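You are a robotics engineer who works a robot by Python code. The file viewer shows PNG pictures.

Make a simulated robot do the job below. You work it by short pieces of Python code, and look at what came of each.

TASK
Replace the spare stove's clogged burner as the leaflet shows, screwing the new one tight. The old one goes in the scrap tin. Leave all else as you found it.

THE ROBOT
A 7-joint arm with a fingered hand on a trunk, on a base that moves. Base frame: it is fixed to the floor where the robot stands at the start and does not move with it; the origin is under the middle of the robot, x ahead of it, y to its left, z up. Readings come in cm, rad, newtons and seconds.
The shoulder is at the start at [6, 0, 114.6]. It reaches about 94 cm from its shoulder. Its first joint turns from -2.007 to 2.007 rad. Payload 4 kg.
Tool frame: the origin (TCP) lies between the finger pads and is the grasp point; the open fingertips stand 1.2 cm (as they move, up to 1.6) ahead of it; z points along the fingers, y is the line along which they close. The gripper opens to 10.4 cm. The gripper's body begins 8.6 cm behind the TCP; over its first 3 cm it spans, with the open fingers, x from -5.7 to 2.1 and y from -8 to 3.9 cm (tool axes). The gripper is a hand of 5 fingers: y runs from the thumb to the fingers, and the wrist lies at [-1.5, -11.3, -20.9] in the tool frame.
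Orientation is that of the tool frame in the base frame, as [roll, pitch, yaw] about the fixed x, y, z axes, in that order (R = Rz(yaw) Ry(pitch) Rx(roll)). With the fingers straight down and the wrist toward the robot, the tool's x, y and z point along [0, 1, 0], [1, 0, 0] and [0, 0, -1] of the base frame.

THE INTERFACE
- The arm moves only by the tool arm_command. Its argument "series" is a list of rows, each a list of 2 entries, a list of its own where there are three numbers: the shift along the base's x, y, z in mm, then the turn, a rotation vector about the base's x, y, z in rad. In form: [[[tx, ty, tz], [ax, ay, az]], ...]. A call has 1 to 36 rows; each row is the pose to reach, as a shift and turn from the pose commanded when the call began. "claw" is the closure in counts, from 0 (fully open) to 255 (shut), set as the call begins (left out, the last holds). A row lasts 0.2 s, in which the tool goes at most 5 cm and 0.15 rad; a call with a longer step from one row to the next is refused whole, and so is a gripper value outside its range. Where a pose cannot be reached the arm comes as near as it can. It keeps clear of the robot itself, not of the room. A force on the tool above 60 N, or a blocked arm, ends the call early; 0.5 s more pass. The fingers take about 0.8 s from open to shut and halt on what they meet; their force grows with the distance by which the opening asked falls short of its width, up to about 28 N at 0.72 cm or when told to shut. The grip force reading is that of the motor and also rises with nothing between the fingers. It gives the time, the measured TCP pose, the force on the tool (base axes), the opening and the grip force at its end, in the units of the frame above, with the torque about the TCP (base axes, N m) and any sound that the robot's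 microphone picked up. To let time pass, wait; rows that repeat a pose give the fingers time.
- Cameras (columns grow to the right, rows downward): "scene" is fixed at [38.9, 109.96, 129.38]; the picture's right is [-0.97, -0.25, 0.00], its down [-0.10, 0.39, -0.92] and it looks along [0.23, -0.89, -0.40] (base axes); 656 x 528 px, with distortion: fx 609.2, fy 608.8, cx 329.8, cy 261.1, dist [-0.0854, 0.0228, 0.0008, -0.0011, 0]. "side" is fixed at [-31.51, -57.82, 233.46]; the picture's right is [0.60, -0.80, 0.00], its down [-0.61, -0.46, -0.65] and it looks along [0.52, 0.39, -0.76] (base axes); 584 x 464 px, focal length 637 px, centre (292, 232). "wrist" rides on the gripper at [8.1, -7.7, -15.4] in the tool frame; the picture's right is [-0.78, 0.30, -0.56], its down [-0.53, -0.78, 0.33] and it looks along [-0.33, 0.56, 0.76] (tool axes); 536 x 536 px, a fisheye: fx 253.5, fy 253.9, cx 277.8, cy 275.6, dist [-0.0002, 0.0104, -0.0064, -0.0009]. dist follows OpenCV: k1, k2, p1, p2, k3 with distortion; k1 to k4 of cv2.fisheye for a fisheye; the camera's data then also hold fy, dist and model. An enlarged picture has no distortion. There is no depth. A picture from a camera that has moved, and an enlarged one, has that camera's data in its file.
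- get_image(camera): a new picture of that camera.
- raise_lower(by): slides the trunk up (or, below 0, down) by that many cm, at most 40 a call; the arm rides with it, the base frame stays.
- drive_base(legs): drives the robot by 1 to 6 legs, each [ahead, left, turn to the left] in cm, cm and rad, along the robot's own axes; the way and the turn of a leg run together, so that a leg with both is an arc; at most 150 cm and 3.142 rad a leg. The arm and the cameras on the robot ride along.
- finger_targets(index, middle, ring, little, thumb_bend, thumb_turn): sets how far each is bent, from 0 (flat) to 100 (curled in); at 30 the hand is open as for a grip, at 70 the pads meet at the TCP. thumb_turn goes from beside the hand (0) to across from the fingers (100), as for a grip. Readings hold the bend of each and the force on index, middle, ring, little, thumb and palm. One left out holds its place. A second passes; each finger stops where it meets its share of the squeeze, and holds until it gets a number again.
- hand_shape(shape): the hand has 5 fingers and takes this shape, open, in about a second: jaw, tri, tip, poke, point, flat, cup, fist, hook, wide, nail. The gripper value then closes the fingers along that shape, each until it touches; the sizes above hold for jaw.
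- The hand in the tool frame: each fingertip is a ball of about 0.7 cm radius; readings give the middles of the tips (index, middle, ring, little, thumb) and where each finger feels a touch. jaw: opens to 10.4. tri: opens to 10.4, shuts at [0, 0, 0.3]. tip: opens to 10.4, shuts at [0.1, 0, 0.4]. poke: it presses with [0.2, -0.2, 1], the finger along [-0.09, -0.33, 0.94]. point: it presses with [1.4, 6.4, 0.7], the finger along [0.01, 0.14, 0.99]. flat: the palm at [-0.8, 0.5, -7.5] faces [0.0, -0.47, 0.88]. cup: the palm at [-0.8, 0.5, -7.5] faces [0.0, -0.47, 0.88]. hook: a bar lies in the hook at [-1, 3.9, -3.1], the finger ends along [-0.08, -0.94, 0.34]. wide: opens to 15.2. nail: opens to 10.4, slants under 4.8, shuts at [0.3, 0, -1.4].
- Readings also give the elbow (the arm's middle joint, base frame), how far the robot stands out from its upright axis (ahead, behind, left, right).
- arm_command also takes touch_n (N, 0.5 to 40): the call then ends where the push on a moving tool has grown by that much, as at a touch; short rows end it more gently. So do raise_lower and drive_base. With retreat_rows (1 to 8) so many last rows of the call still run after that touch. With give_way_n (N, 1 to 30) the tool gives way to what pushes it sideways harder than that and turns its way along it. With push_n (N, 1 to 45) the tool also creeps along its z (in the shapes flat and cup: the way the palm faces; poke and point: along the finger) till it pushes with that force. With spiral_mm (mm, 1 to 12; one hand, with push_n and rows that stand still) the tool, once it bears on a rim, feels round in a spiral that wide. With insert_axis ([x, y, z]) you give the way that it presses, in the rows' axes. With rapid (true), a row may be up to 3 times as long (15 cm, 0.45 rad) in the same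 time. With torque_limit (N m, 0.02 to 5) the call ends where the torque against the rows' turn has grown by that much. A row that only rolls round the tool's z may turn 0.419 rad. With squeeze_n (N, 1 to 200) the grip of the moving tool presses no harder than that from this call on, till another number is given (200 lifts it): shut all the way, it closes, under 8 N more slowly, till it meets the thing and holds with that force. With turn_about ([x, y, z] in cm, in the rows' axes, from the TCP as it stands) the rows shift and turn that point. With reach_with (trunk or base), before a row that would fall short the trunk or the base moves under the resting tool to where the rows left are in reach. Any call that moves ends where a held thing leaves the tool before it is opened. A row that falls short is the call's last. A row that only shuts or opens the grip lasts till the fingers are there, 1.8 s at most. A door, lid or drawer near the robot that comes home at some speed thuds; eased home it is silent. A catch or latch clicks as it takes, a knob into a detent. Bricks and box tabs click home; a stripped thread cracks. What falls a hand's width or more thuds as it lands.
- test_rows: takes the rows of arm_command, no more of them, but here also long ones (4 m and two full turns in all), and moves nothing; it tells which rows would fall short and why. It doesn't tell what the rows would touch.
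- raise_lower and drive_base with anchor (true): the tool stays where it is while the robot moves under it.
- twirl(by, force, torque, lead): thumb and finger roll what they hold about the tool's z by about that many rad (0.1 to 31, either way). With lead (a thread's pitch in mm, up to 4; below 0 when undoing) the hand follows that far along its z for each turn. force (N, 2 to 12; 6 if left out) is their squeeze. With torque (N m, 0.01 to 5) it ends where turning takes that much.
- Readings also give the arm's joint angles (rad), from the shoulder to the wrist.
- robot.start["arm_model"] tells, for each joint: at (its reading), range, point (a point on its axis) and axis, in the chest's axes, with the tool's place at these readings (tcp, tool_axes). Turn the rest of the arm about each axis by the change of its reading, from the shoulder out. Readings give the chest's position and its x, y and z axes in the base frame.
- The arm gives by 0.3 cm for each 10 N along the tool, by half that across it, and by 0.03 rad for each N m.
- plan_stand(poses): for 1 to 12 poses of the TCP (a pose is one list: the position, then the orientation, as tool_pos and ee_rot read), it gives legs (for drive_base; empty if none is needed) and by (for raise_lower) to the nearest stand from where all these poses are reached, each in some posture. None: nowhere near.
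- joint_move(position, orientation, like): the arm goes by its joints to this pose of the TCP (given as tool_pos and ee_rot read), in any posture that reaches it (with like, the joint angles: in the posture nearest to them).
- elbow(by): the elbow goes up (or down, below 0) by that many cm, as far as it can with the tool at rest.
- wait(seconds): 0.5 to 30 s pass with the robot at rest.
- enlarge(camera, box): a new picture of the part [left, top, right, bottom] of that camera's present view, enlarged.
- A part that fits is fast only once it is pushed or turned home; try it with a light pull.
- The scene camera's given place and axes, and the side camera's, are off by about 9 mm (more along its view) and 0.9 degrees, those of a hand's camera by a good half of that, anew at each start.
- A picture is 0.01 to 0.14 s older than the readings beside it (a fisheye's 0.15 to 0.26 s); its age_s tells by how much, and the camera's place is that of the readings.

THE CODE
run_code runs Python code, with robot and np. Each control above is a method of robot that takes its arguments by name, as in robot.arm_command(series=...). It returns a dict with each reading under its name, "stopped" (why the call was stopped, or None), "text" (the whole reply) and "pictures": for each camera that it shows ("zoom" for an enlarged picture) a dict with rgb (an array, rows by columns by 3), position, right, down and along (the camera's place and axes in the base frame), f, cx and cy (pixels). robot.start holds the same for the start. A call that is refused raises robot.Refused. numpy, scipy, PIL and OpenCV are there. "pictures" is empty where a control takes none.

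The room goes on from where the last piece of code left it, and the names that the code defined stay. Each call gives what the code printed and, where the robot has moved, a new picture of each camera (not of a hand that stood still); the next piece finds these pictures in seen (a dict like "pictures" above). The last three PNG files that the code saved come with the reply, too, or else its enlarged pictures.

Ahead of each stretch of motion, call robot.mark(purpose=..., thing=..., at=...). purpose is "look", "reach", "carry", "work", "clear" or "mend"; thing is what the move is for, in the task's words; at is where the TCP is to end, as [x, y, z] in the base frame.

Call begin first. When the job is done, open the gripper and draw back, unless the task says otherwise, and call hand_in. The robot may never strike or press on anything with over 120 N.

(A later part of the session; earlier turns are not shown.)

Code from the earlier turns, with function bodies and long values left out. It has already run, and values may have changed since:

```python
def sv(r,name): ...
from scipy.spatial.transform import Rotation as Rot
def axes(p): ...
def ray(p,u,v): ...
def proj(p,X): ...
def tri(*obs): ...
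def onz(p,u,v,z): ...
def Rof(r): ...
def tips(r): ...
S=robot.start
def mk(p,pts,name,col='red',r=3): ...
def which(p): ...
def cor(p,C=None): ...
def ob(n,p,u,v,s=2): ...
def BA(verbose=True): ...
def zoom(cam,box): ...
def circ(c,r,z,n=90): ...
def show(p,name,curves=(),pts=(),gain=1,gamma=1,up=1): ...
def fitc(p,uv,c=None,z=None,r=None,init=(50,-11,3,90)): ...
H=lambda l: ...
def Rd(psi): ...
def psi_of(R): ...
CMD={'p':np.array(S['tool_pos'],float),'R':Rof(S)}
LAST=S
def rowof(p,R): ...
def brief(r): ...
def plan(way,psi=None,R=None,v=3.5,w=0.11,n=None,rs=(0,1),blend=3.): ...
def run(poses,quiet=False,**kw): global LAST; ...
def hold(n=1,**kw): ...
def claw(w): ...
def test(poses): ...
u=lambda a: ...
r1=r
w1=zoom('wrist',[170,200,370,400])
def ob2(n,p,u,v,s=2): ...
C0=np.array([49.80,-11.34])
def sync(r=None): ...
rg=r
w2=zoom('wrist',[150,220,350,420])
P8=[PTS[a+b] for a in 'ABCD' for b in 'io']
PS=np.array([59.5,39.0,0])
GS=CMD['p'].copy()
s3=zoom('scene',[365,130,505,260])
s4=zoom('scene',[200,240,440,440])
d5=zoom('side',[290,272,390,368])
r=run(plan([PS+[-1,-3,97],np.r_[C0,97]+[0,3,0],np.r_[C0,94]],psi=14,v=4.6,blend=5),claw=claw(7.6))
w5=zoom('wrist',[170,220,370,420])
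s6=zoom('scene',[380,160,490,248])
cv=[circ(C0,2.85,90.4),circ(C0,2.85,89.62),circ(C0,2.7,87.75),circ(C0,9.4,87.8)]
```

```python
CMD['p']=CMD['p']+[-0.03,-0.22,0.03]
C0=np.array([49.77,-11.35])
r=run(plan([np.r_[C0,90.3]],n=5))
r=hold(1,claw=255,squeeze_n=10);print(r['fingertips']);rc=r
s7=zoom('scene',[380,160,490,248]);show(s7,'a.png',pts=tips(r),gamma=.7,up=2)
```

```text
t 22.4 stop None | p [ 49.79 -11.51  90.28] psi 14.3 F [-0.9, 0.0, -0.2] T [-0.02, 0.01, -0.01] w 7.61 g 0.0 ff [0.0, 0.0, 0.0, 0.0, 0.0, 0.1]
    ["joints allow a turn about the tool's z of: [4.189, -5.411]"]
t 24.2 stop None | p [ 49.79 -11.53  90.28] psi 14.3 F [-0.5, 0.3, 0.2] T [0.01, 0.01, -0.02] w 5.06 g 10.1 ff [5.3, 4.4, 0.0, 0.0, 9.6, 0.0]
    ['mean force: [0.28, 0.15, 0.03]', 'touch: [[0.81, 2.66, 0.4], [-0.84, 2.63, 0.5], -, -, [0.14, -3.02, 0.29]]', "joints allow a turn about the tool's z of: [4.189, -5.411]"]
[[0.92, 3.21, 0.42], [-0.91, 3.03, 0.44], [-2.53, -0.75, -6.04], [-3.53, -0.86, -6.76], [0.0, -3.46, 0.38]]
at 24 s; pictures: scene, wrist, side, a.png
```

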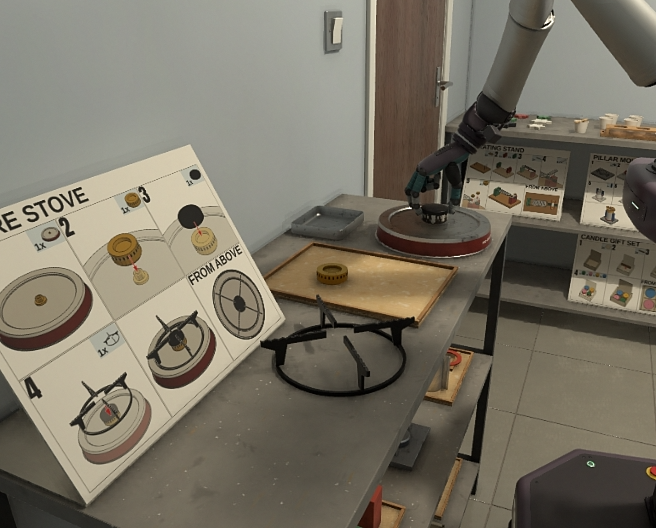

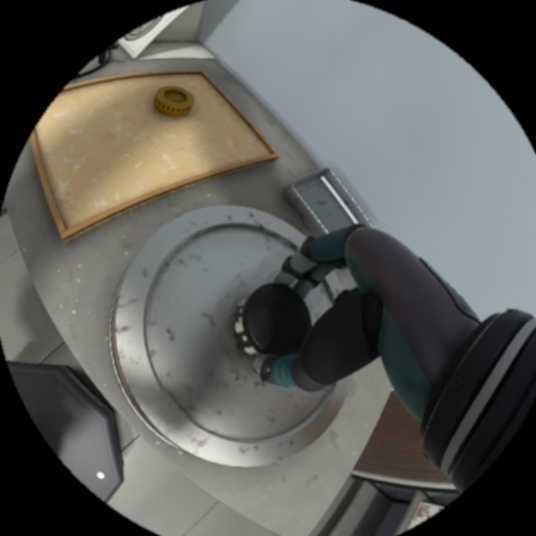

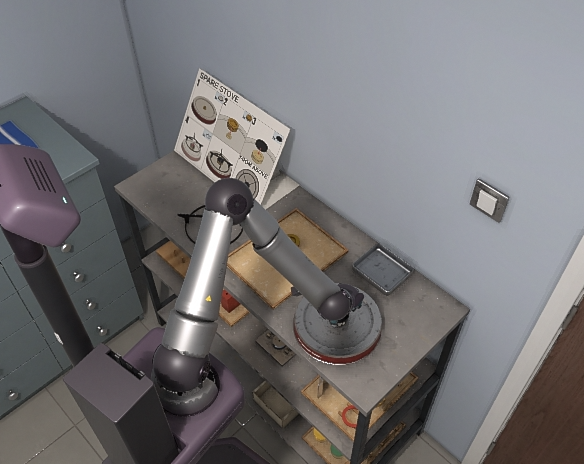

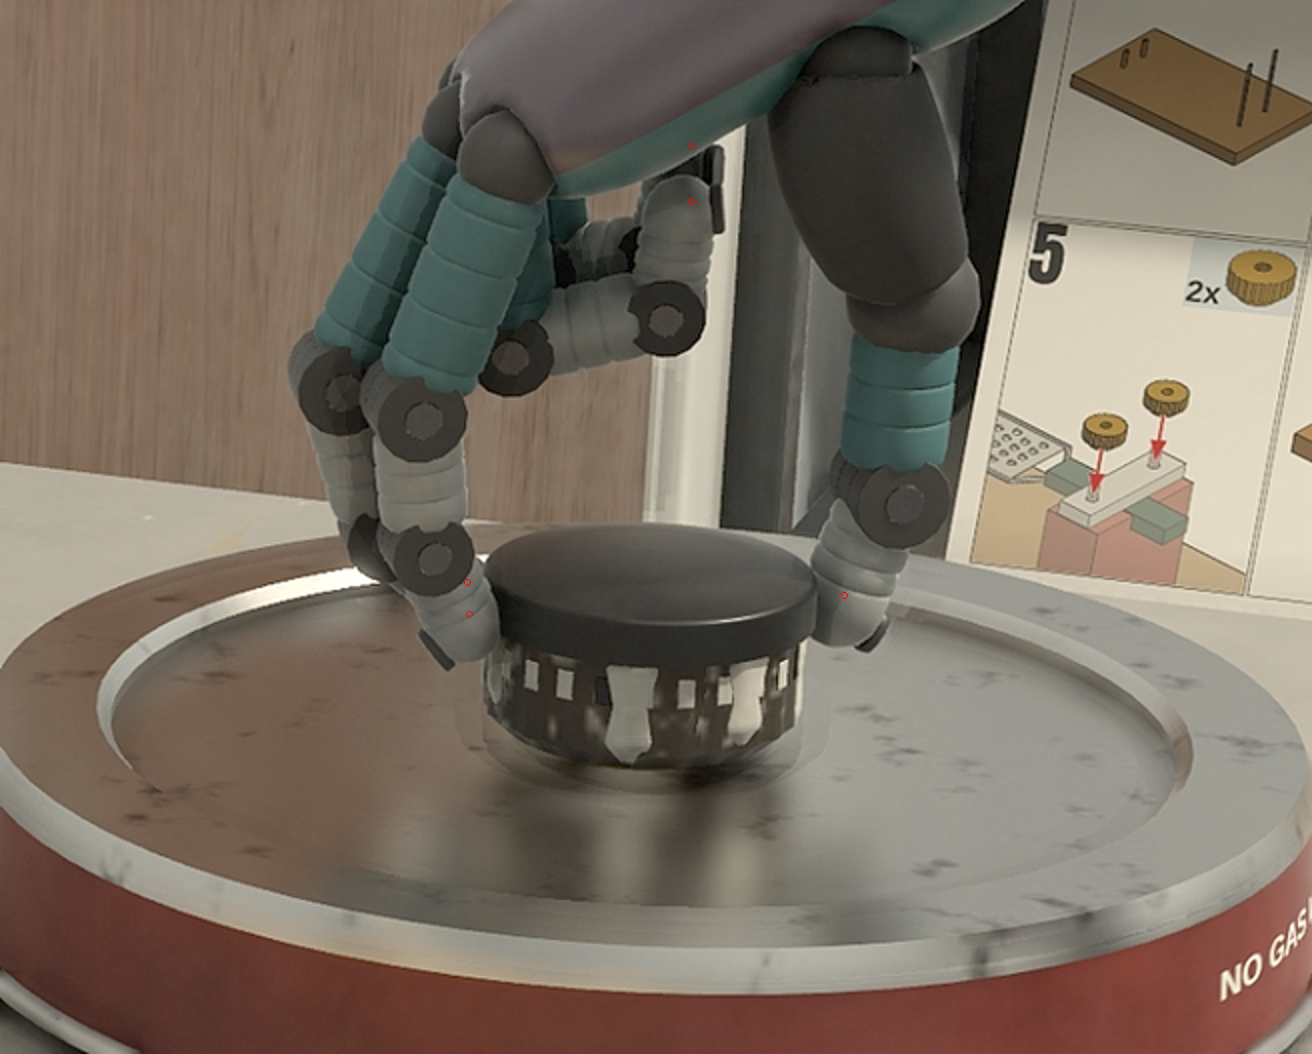

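```python
PC=np.array([52.5,13.5,0])
robot.mark(purpose='carry',thing='burner cap',at=[52.5,13.5,85.7])
r=run(plan([np.r_[C0,93.8]],n=6));print(r['fingertips'])
s8=zoom('scene',[380,160,490,248]);show(s8,'a.png',pts=tips(r),gamma=.7,up=2)
w8=zoom('wrist',[170,220,370,420]);show(w8,'b.png',gamma=.7)
```

```text
t 25.8 stop None | p [ 49.81 -11.31  93.87] psi 14.3 F [-0.2, -0.4, -0.4] T [0.02, 0.01, 0.03] w 5.04 g 10.0 ff [5.2, 4.4, 0.1, 0.1, 9.7, 0.0]
    ['touch: [[0.77, 2.75, 0.39], [-0.81, 2.61, 0.44], -, -, [0.09, -3.0, 0.31]]', "joints allow a turn about the tool's z of: [4.189, -5.411]"]
[[0.92, 3.21, 0.42], [-0.91, 3.03, 0.44], [-2.49, -0.49, -6.45], [-3.74, -0.6, -7.06], [0.0, -3.46, 0.38]]
at 26 s; pictures: scene, wrist, side, a.png, b.png
```

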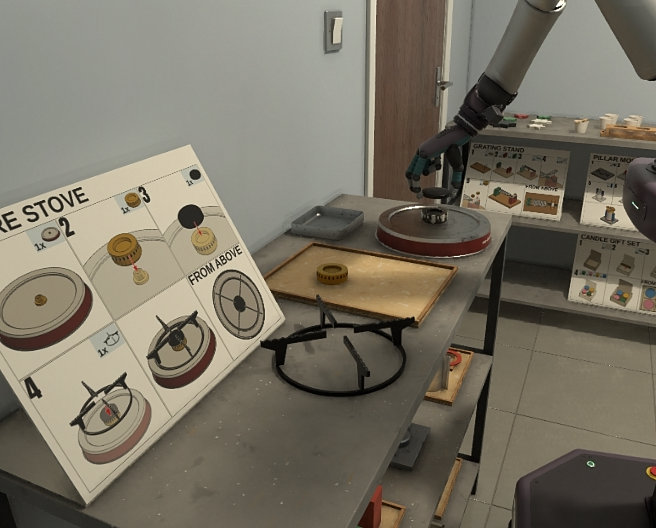

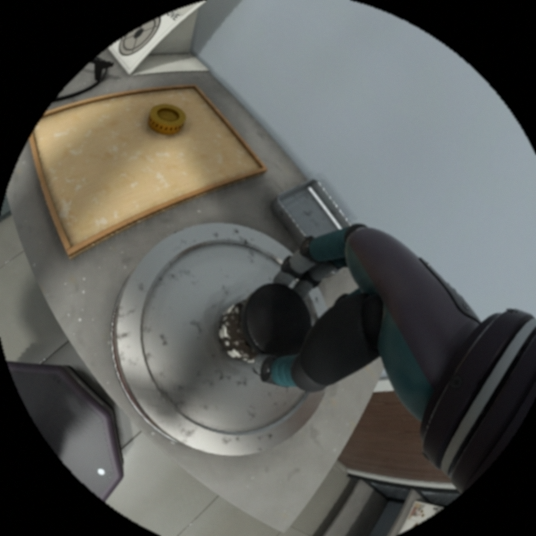

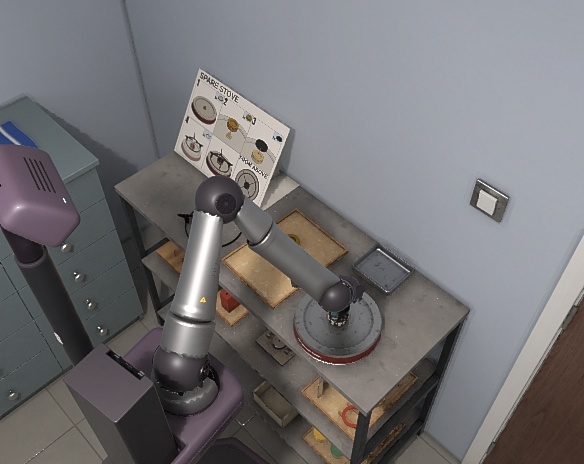

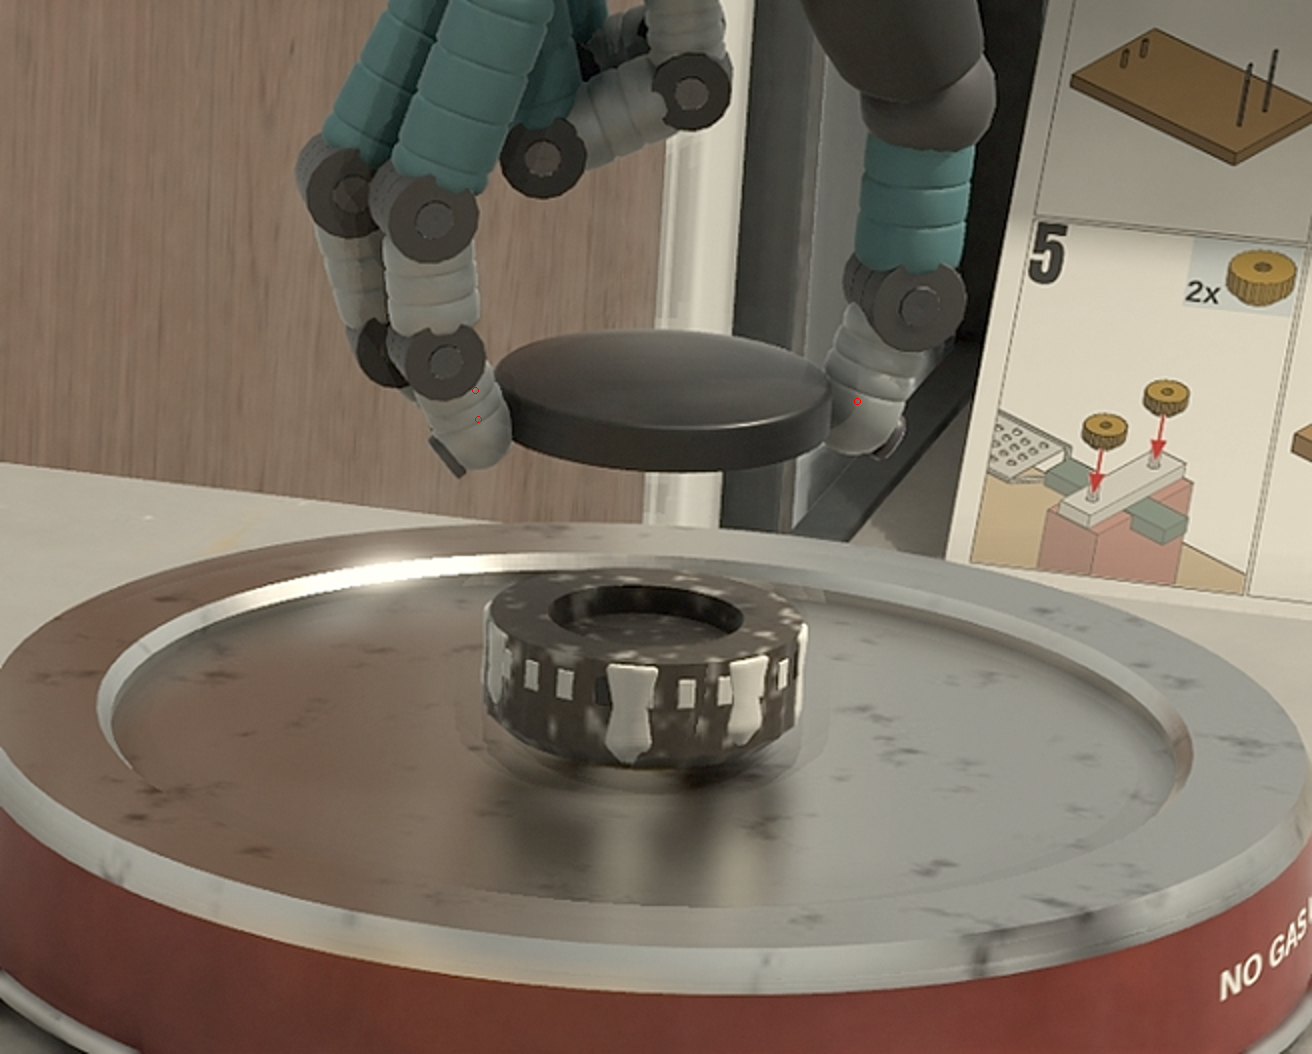

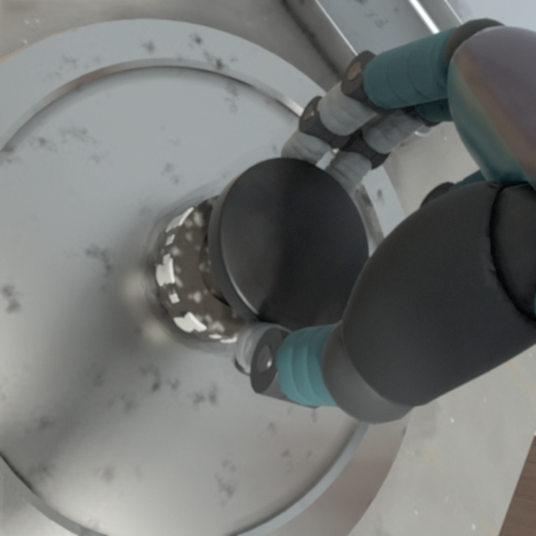

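```python
r=run(plan([PC+[0,0,93.8],PC+[0,0,86.8]],v=4.0,blend=5))
print(CMD['p'])
r=run([(PC+[0,0,86.8-0.25*k],CMD['R']) for k in range(1,8)],touch_n=2.0);print(r['fingertips'],CMD['p'])
s9=zoom('scene',[345,225,455,313]);show(s9,'a.png',pts=tips(r),gamma=.7,up=2)
```

```text
t 28.7 stop None | p [52.46 13.74 86.88] psi 14.3 F [0.4, -0.4, -1.1] T [-0.02, 0.03, -0.03] w 5.04 g 9.8 ff [5.1, 4.3, 0.1, 0.1, 9.6, 0.0]
    ['touch: [[0.82, 2.69, 0.44], [-0.86, 2.56, 0.39], -, -, [0.14, -3.01, 0.33]]', "joints allow a turn about the tool's z of: [3.491, -5.934]"]
[52.5 13.5 86.8]
t 30.4 stop stopped in row 6: the force on the tool changed by as much as was asked; the commanded pose now lies on the row's line, as far along as the tool got | p [52.41 13.65 85.88] psi 14.3 F [0.3, -0.5, -0.7] T [0.0, -0.04, 0.02] w 5.01 g 10.1 ff [5.1, 5.3, 0.0, 0.0, 9.5, 0.0]
    ['touch: [[0.76, 2.8, 0.44], [-0.81, 2.58, 0.5], -, -, [0.13, -3.05, 0.32]]', "joints allow a turn about the tool's z of: [3.491, -5.934]", "stopped in row 6: the force on the tool changed by as much as was asked; the commanded pose now lies on the row's line, as far along as the tool got"]
[[0.81, 3.26, 0.44], [-0.91, 3.03, 0.44], [-2.49, -0.49, -6.45], [-3.74, -0.6, -7.06], [0.12, -3.53, 0.29]] [52.41 13.65 85.88]
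at 30 s; pictures: scene, wrist, side, a.png
```

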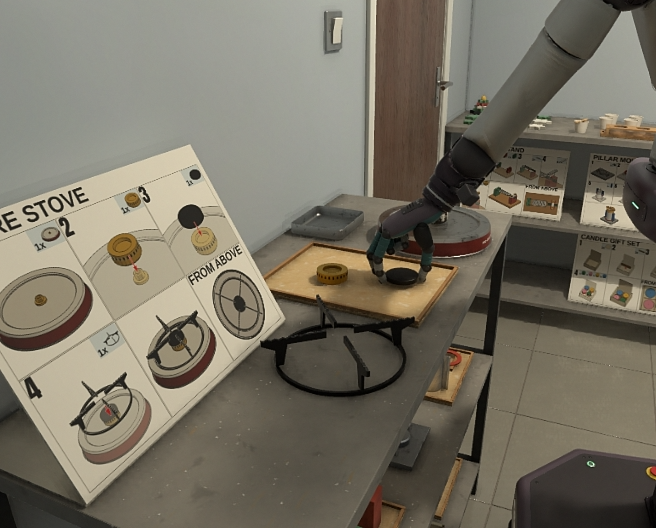

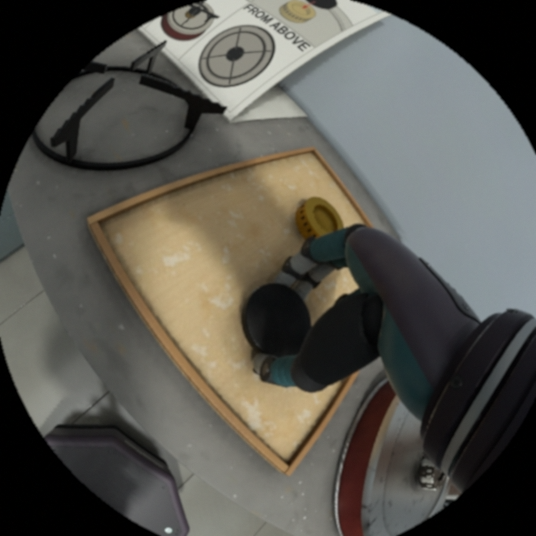

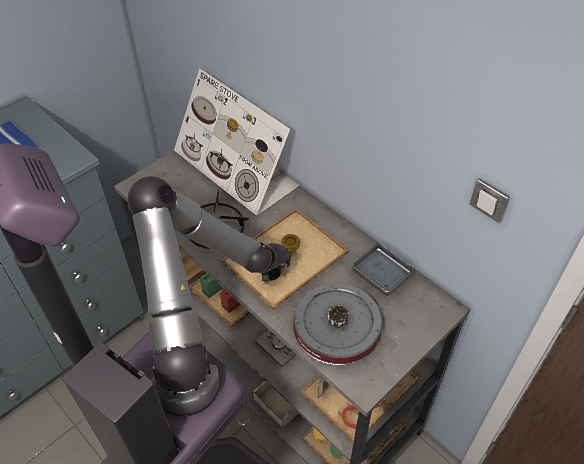

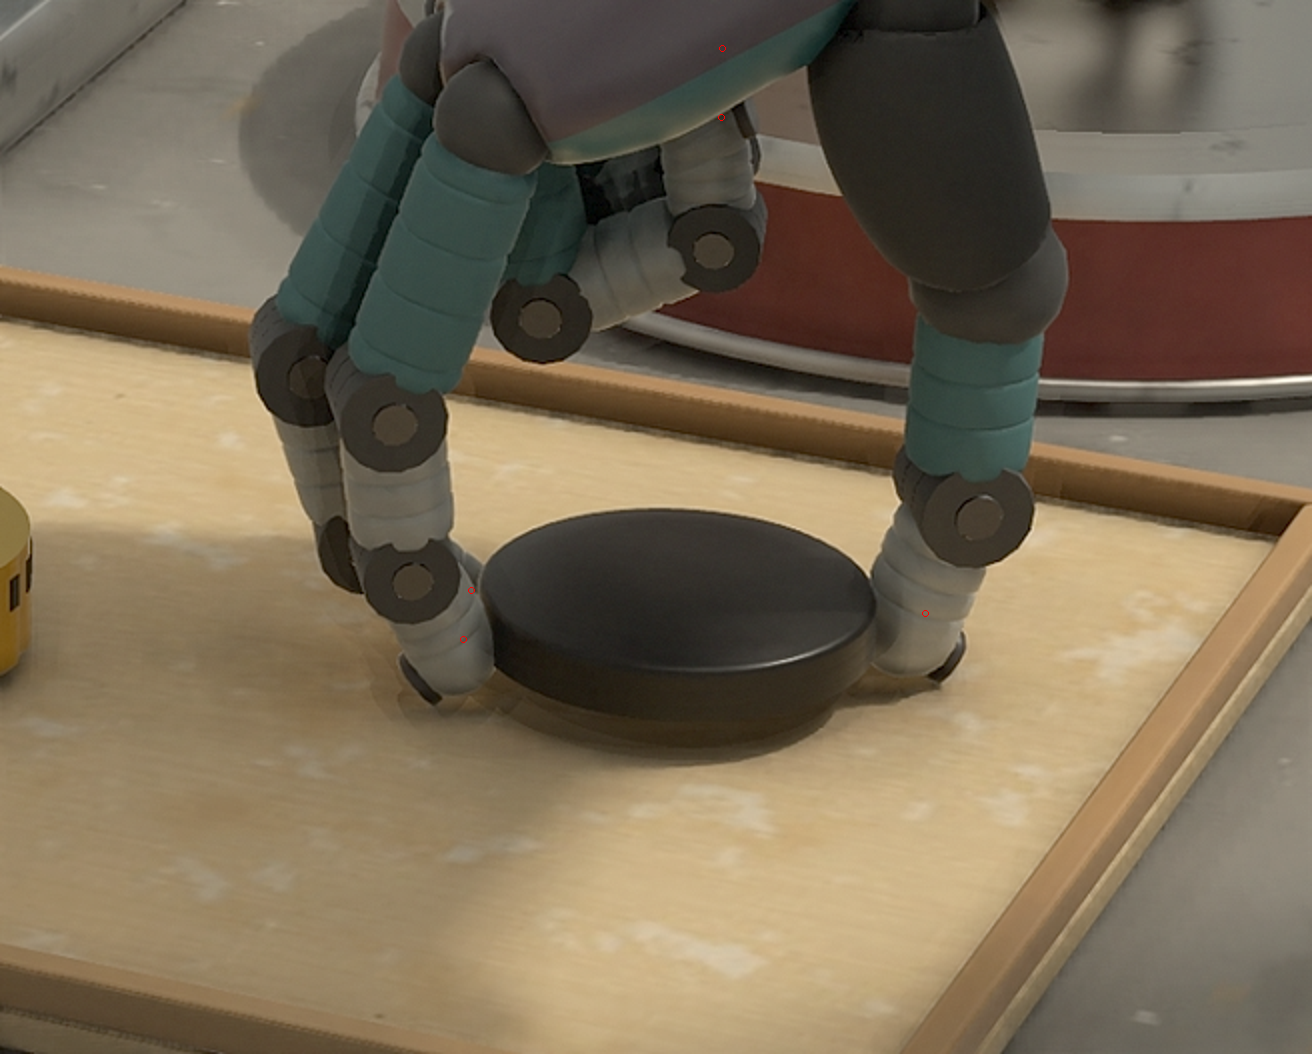

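```python
CAPZ=85.85;CMD['p']=np.array([52.46,13.6,85.85]);CMD['R']=Rd(14.3)
test([(np.r_[C0,94],Rd(-70)),(np.r_[C0,89.1],Rd(-70))]+[(np.r_[C0,89.1],Rd(a)) for a in range(-60,141,10)])
robot.mark(purpose='clear',thing='burner cap',at=[52.5,13.5,93])
r=hold(2,claw=claw(7.6))
robot.mark(purpose='reach',thing='old burner',at=[49.77,-11.35,89.1])
r=run(plan([PC+[0,0,94.5],np.r_[C0,94.5],np.r_[C0,92]],psi=-70,rs=(.15,1),w=.14,blend=4));print(r['joint angles'],r['elbow'])
w10=zoom('wrist',[170,220,370,420]);s10=zoom('scene',[380,160,490,248])
cv=[circ(C0,2.7,89.62),circ(C0,1.69,89.62),circ(C0,2.7,87.75),circ(C0,9.45,87.8)]
show(w10,'a.png',cv,pts=tips(r),gamma=.7,up=2);show(s10,'b.png',cv,pts=tips(r),gamma=.7,up=2)
```

```text
every row is in reach
fingertips at the last pose, as now bent (base frame): [[46.8, -10.1, 88.7], [48.0, -8.8, 88.7], [51.8, -9.9, 95.6], [52.7, -9.1, 96.1], [52.4, -13.8, 88.7]]
t 31.9 stop None | p [52.44 13.53 85.89] psi 14.3 F [0.6, 0.1, 0.6] T [0.0, -0.01, -0.01] w 7.65 g 0.1 ff [0.0, 0.1, 0.0, 0.1, 0.0, 0.0]
    ['mean force: [-0.08, 0.0, -0.02]', "joints allow a turn about the tool's z of: [3.491, -5.934]"]
t 36.2 stop None | p [ 49.9  -11.7   91.92] psi -69.9 F [1.2, 0.2, -0.4] T [-0.02, 0.02, 0.0] w 7.66 g 0.1 ff [0.0, 0.0, 0.1, 0.1, 0.1, 0.0]
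    ["joints allow a turn about the tool's z of: [2.793, -6.283]"]
[-0.44, 0.717, -0.583, 1.976, -0.67, 0.386, 1.85] [26.85, 9.58, 140.87]
at 36 s; pictures: scene, wrist, side, a.png, b.png
```

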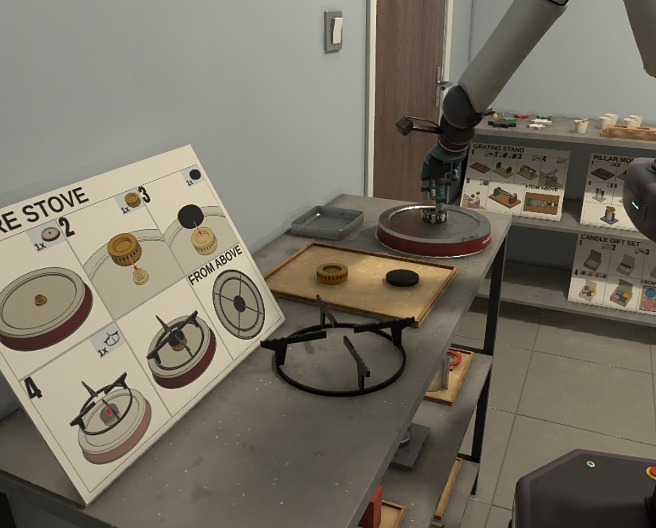

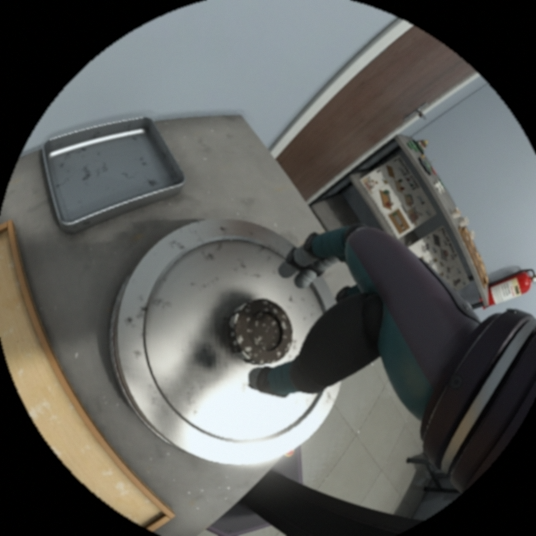

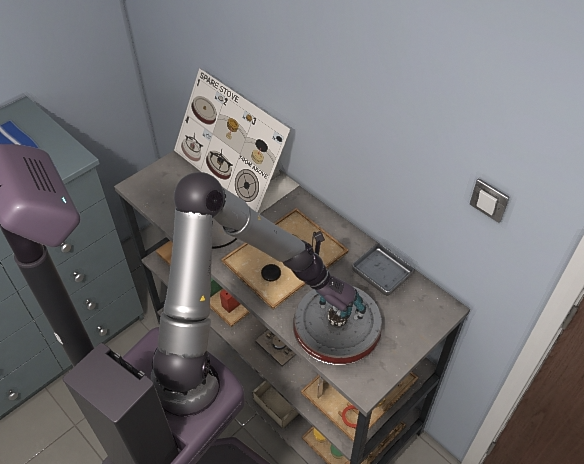

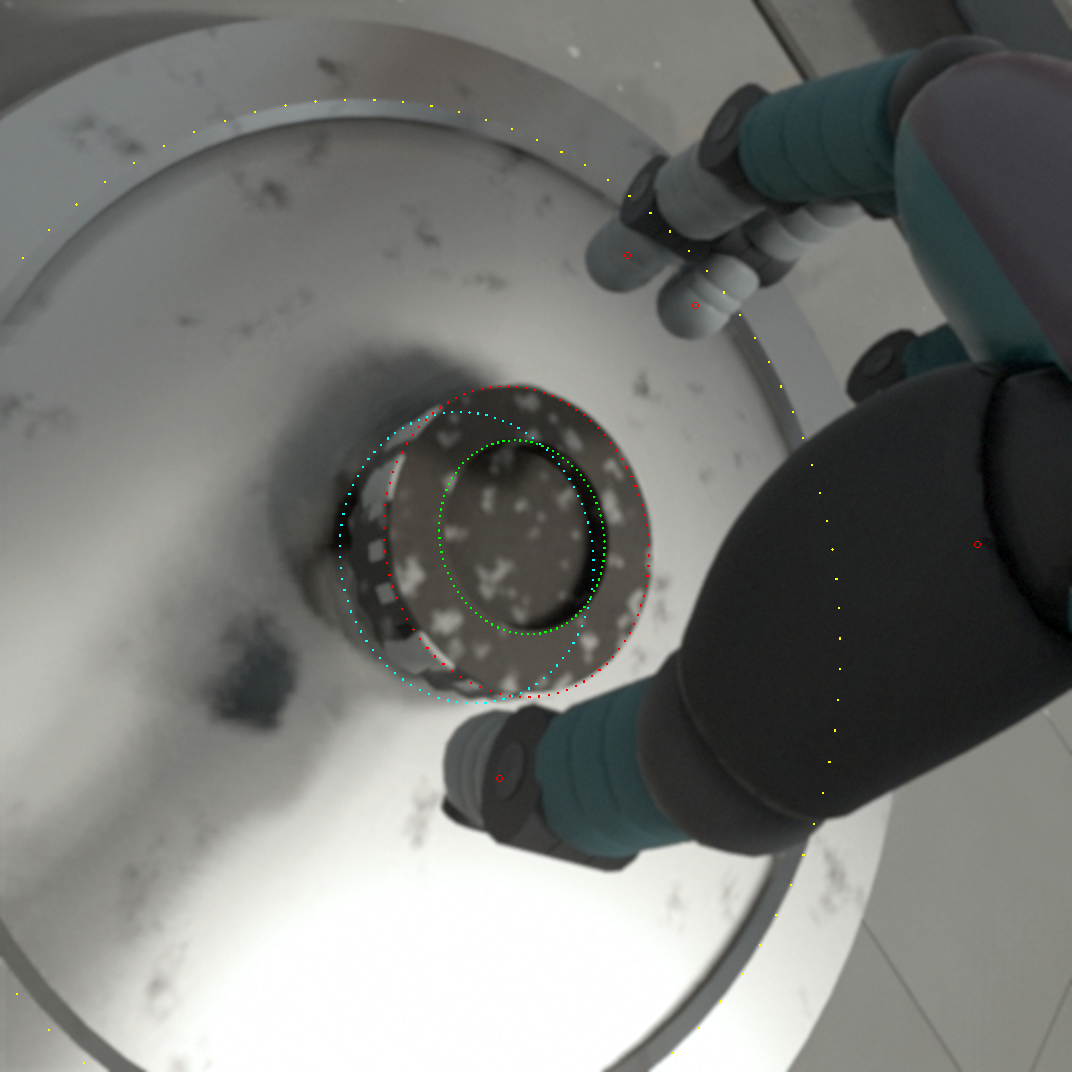

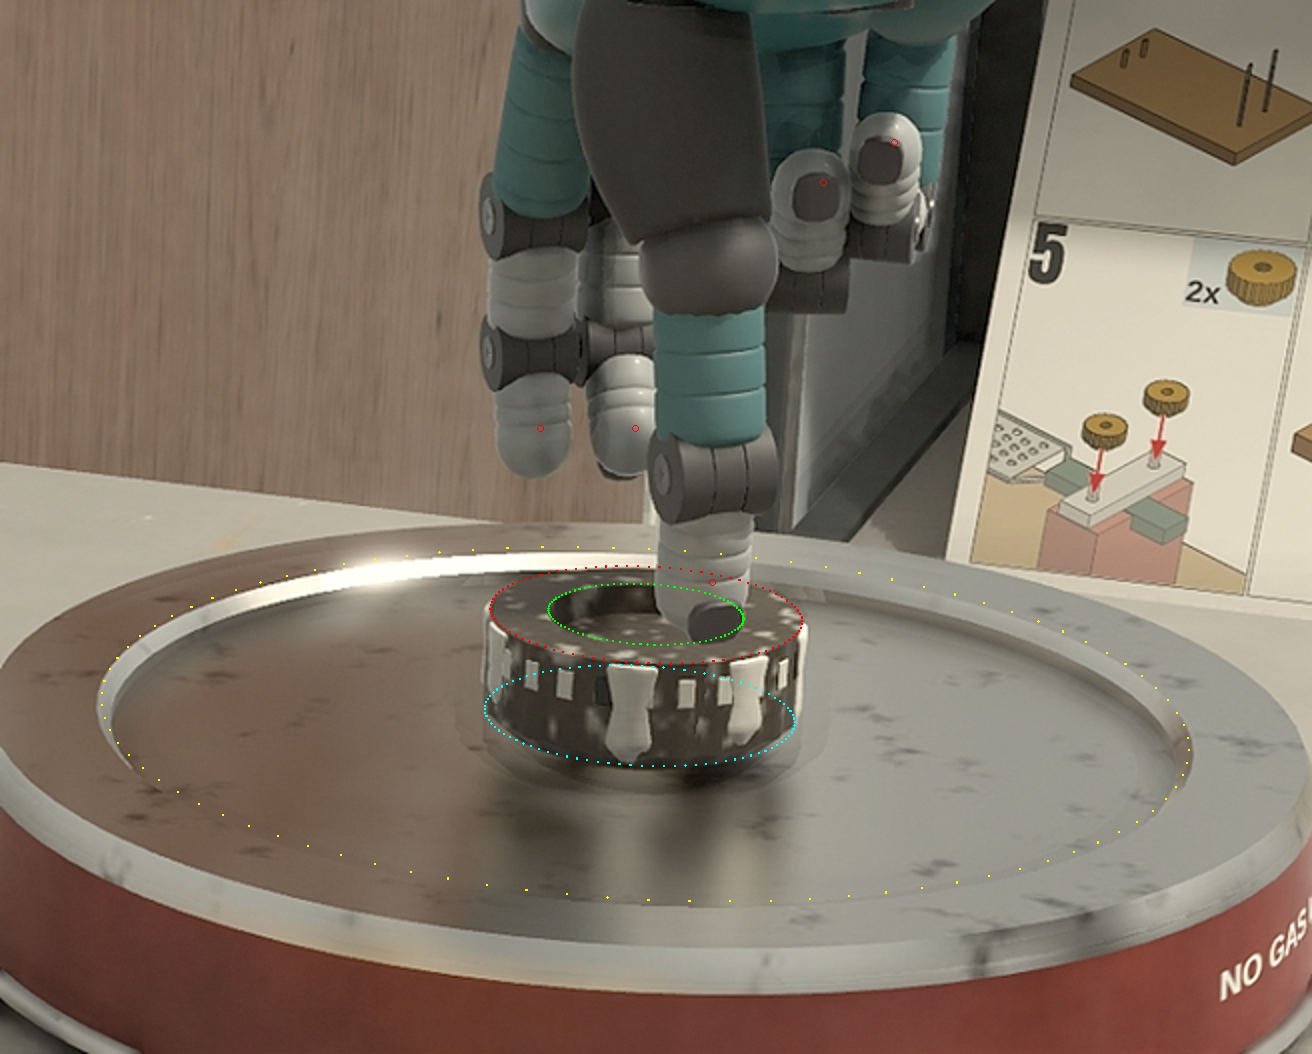

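```python
CMD['p']=CMD['p']+[0.13,-0.22,-0.03]
r=run(plan([np.r_[C0,89.15]],n=4))
r=hold(1,claw=255,squeeze_n=200);print(r['fingertips'])
w11=zoom('wrist',[170,220,370,420]);s11=zoom('scene',[380,160,490,248])
show(w11,'a.png',cv,pts=tips(r),gamma=.7);show(s11,'b.png',cv,pts=tips(r),gamma=.7,up=2)
```

```text
t 37.4 stop None | p [ 49.88 -11.29  89.12] psi -70.1 F [0.2, -1.2, 0.1] T [0.01, 0.01, 0.02] w 7.66 g 0.1 ff [0.1, 0.0, 0.1, 0.0, 0.0, 0.1]
    ["joints allow a turn about the tool's z of: [2.618, -6.283]"]
t 39.2 stop None | p [ 49.87 -11.28  89.09] psi -70.1 F [0.2, -0.6, 0.4] T [0.0, -0.01, -0.05] w 4.34 g 28.2 ff [11.8, 13.4, 0.0, 0.1, 24.0, 0.0]
    ['mean force: [0.04, -0.29, -0.1]', 'touch: [[0.74, 2.52, 0.41], [-0.81, 2.55, 0.43], -, -, [0.02, -2.68, 0.29]]', "joints allow a turn about the tool's z of: [2.618, -6.283]"]
[[0.93, 2.75, 0.42], [-0.89, 2.88, 0.47], [-2.49, -0.73, -5.92], [-3.6, -0.77, -6.48], [0.06, -3.13, 0.27]]
at 39 s; pictures: scene, wrist, side, a.png, b.png
```

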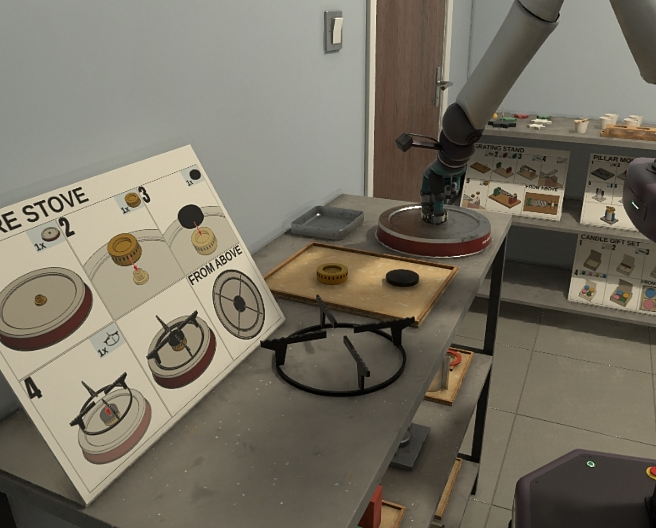

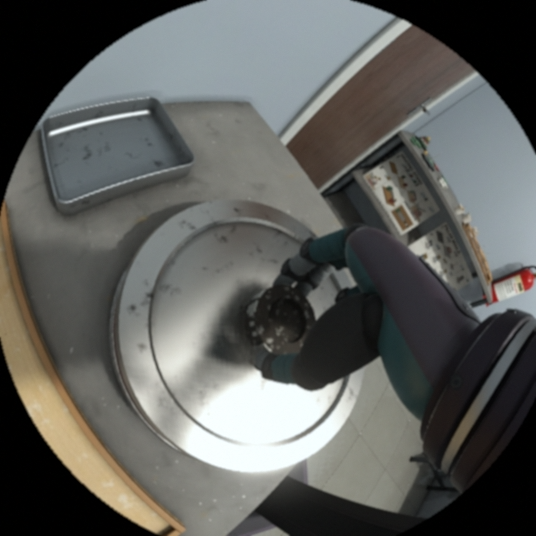

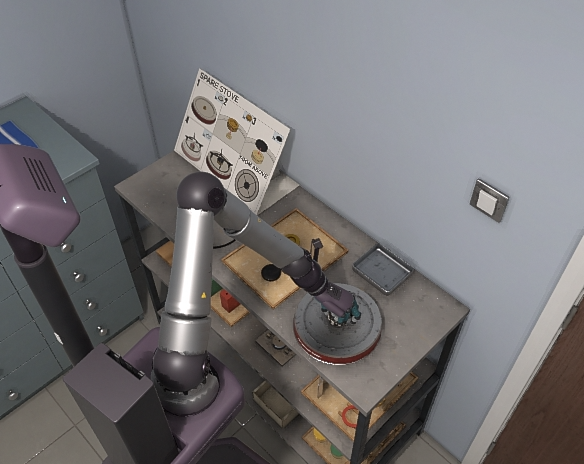

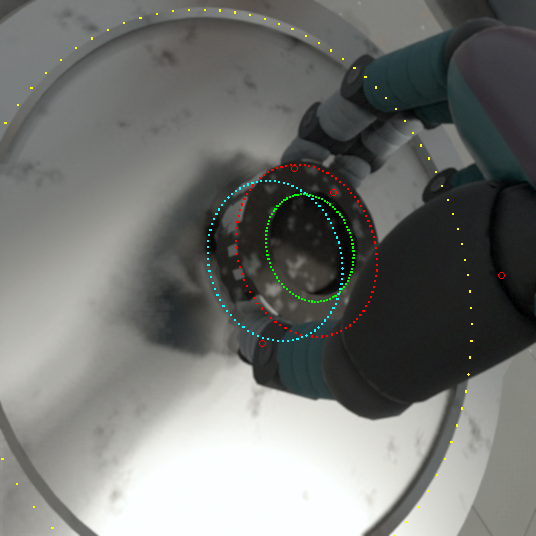

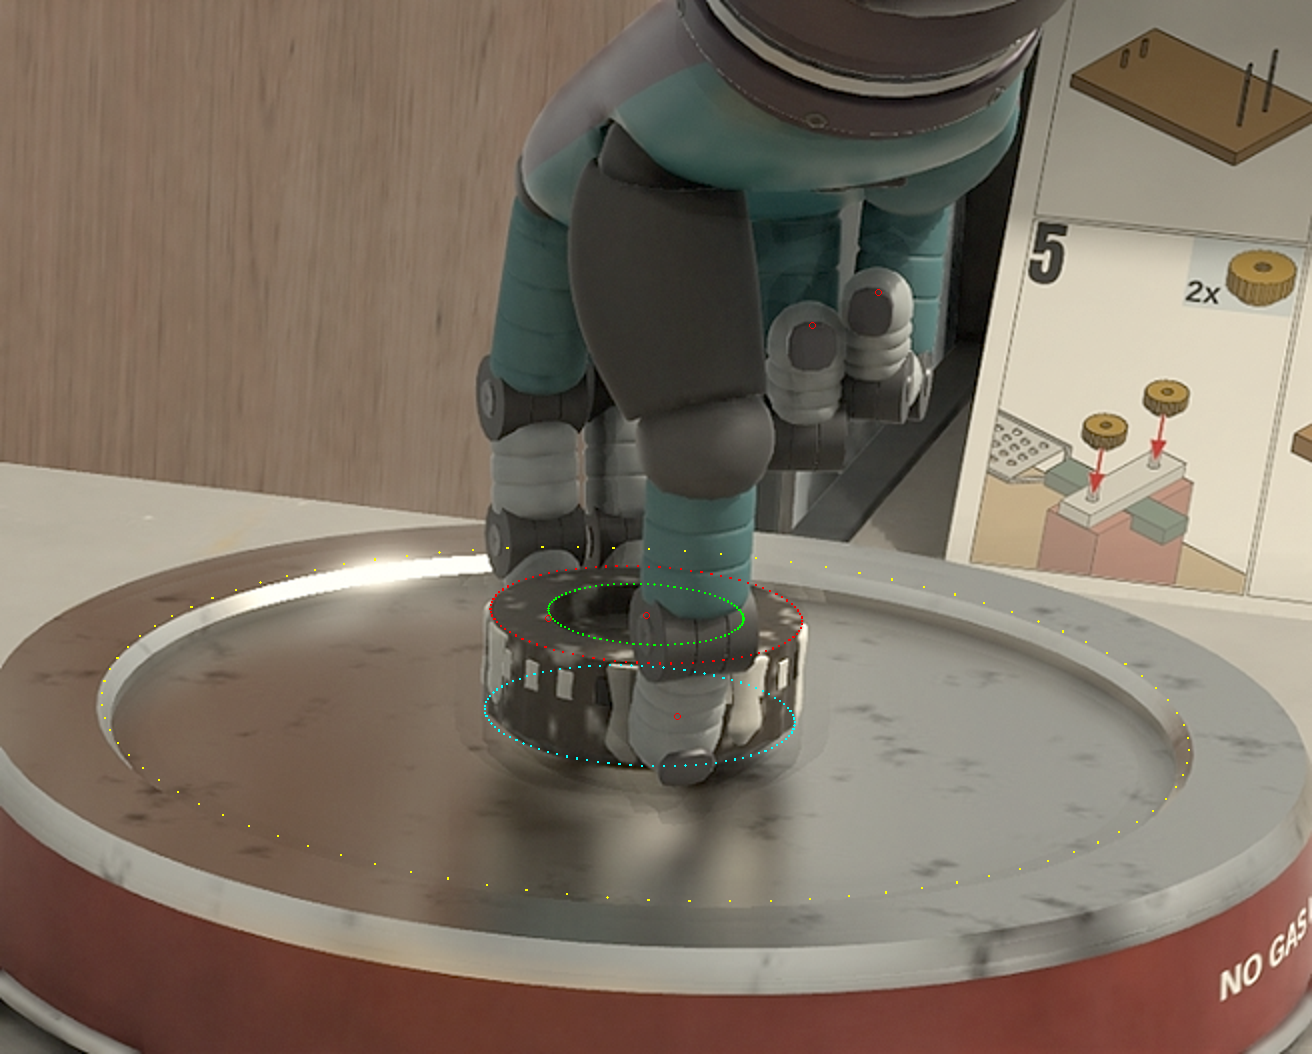

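```python
robot.mark(purpose='work',thing='old burner',at=[49.77,-11.35,89.15])
def turn(psi1,step=0.15,dz=0,tail=0):
    p0=CMD['p'].copy();R0=CMD['R'].copy();d=np.radians(psi1-psi_of(R0))
    n=int(np.ceil(abs(d)/step))+2
    wgt=np.ones(n);wgt[0]=wgt[-1]=.35;wgt[1]=wgt[-2]=.75
    t=np.cumsum(wgt)/wgt.sum()
    out=[(p0+[0,0,dz*k],Rot.from_rotvec([0,0,d*k]).as_matrix()@R0) for k in t]
    return out+[out[-1]]*tail
def row_turn(poses):
    # rotation vectors about z that run on past pi
    rows=[rowof(*a) for a in poses];prev=0
    for rw in rows:
        v=np.array(rw[1])
        if abs(v[2]-prev)>np.pi: v=v*(1-2*np.pi/np.linalg.norm(v));rw[1]=[float(a) for a in v]
        prev=rw[1][2]
    return rows
r=run(turn(-40,step=.07),torque_limit=1.0);print(r['fingertips'])
s12=zoom('scene',[380,160,490,248]);show(s12,'a.png',cv,gamma=.7,up=2)
d12=zoom('side',[290,272,390,368]);show(d12,'b.png',cv,gamma=.7)
```

```text
t 41.8 stop None | p [ 49.84 -11.13  89.22] psi -40.0 F [2.1, -0.1, 0.0] T [-0.04, -0.08, 0.05] w 3.77 g 27.5 ff [12.6, 15.5, 0.0, 0.0, 25.4, 0.1]
    ['touch: [[0.83, 2.45, 0.32], [-0.68, 2.61, 0.45], -, -, [-0.31, -2.66, 0.29]]', "joints allow a turn about the tool's z of: [3.142, -6.283]"]
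[[0.98, 2.78, 0.41], [-0.79, 2.91, 0.39], [-2.51, -0.52, -6.51], [-3.67, -0.66, -6.99], [-0.27, -3.04, 0.36]]
at 42 s; pictures: scene, wrist, side, a.png, b.png
```

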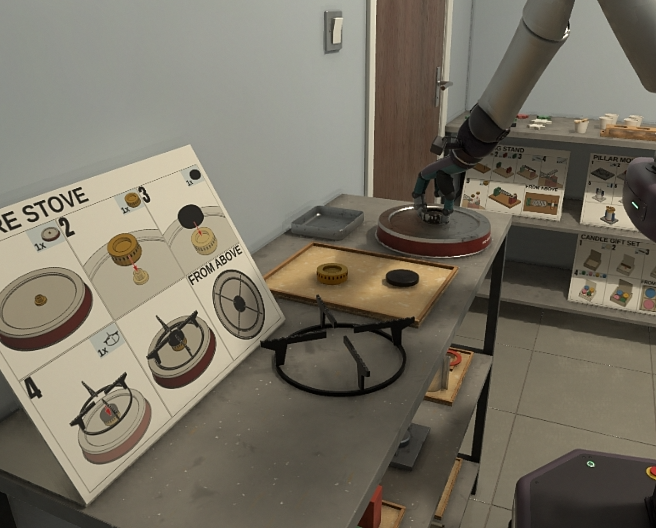

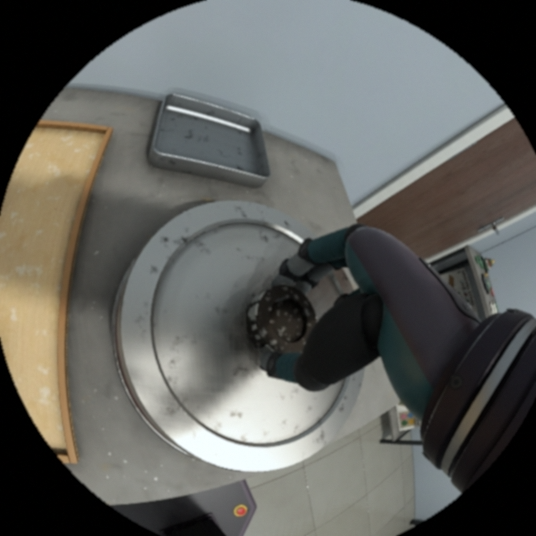

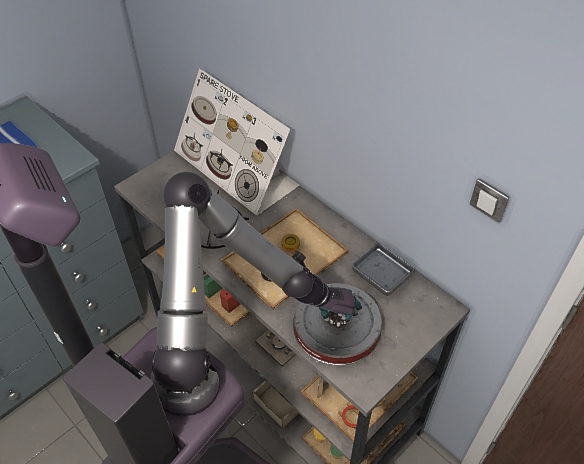

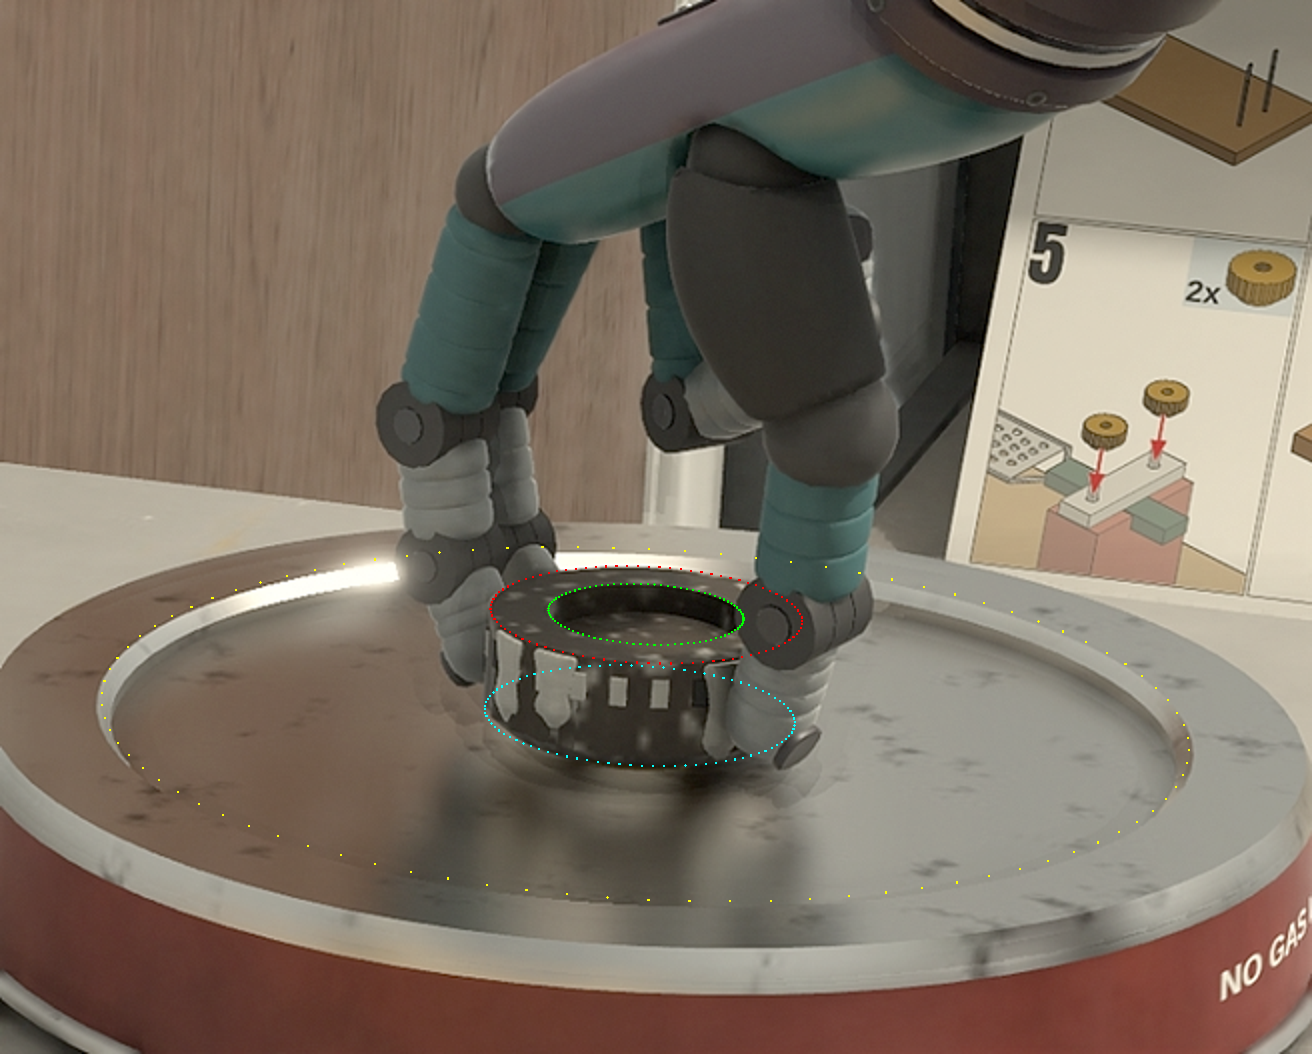

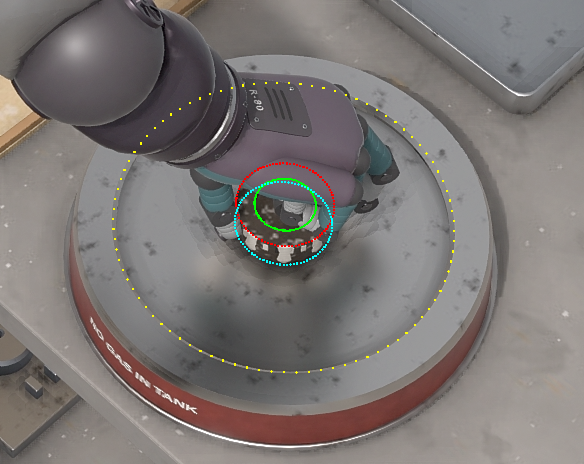

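```python
r=run(turn(130,step=.145,dz=.08,tail=2),torque_limit=0.8,squeeze_n=14);print(r['fingertips'],r['joint angles'],r['elbow'])
s13=zoom('scene',[380,160,490,248]);show(s13,'a.png',cv,gamma=.7,up=2)
```

```text
t 46.9 stop None | p [ 49.66 -11.35  89.26] psi 129.9 F [-3.6, 0.9, 0.3] T [0.04, 0.0, -0.06] w 4.33 g 14.4 ff [7.7, 9.0, 0.0, 0.0, 13.4, 0.0]
    ['mean force: [-2.56, 1.36, 0.96]', 'touch: [[0.76, 2.4, 0.42], [-0.73, 2.51, 0.56], -, -, [0.05, -2.73, 0.36]]', "joints allow a turn about the tool's z of: [6.109, -3.316]"]
[[0.93, 2.8, 0.42], [-0.82, 2.87, 0.49], [-2.51, -0.52, -6.51], [-3.67, -0.66, -6.99], [0.12, -3.23, 0.28]] [-0.188, 1.285, -1.012, 1.306, -2.068, -1.794, -0.054] [39.2, 6.45, 124.85]
at 47 s; pictures: scene, wrist, side, a.png
```

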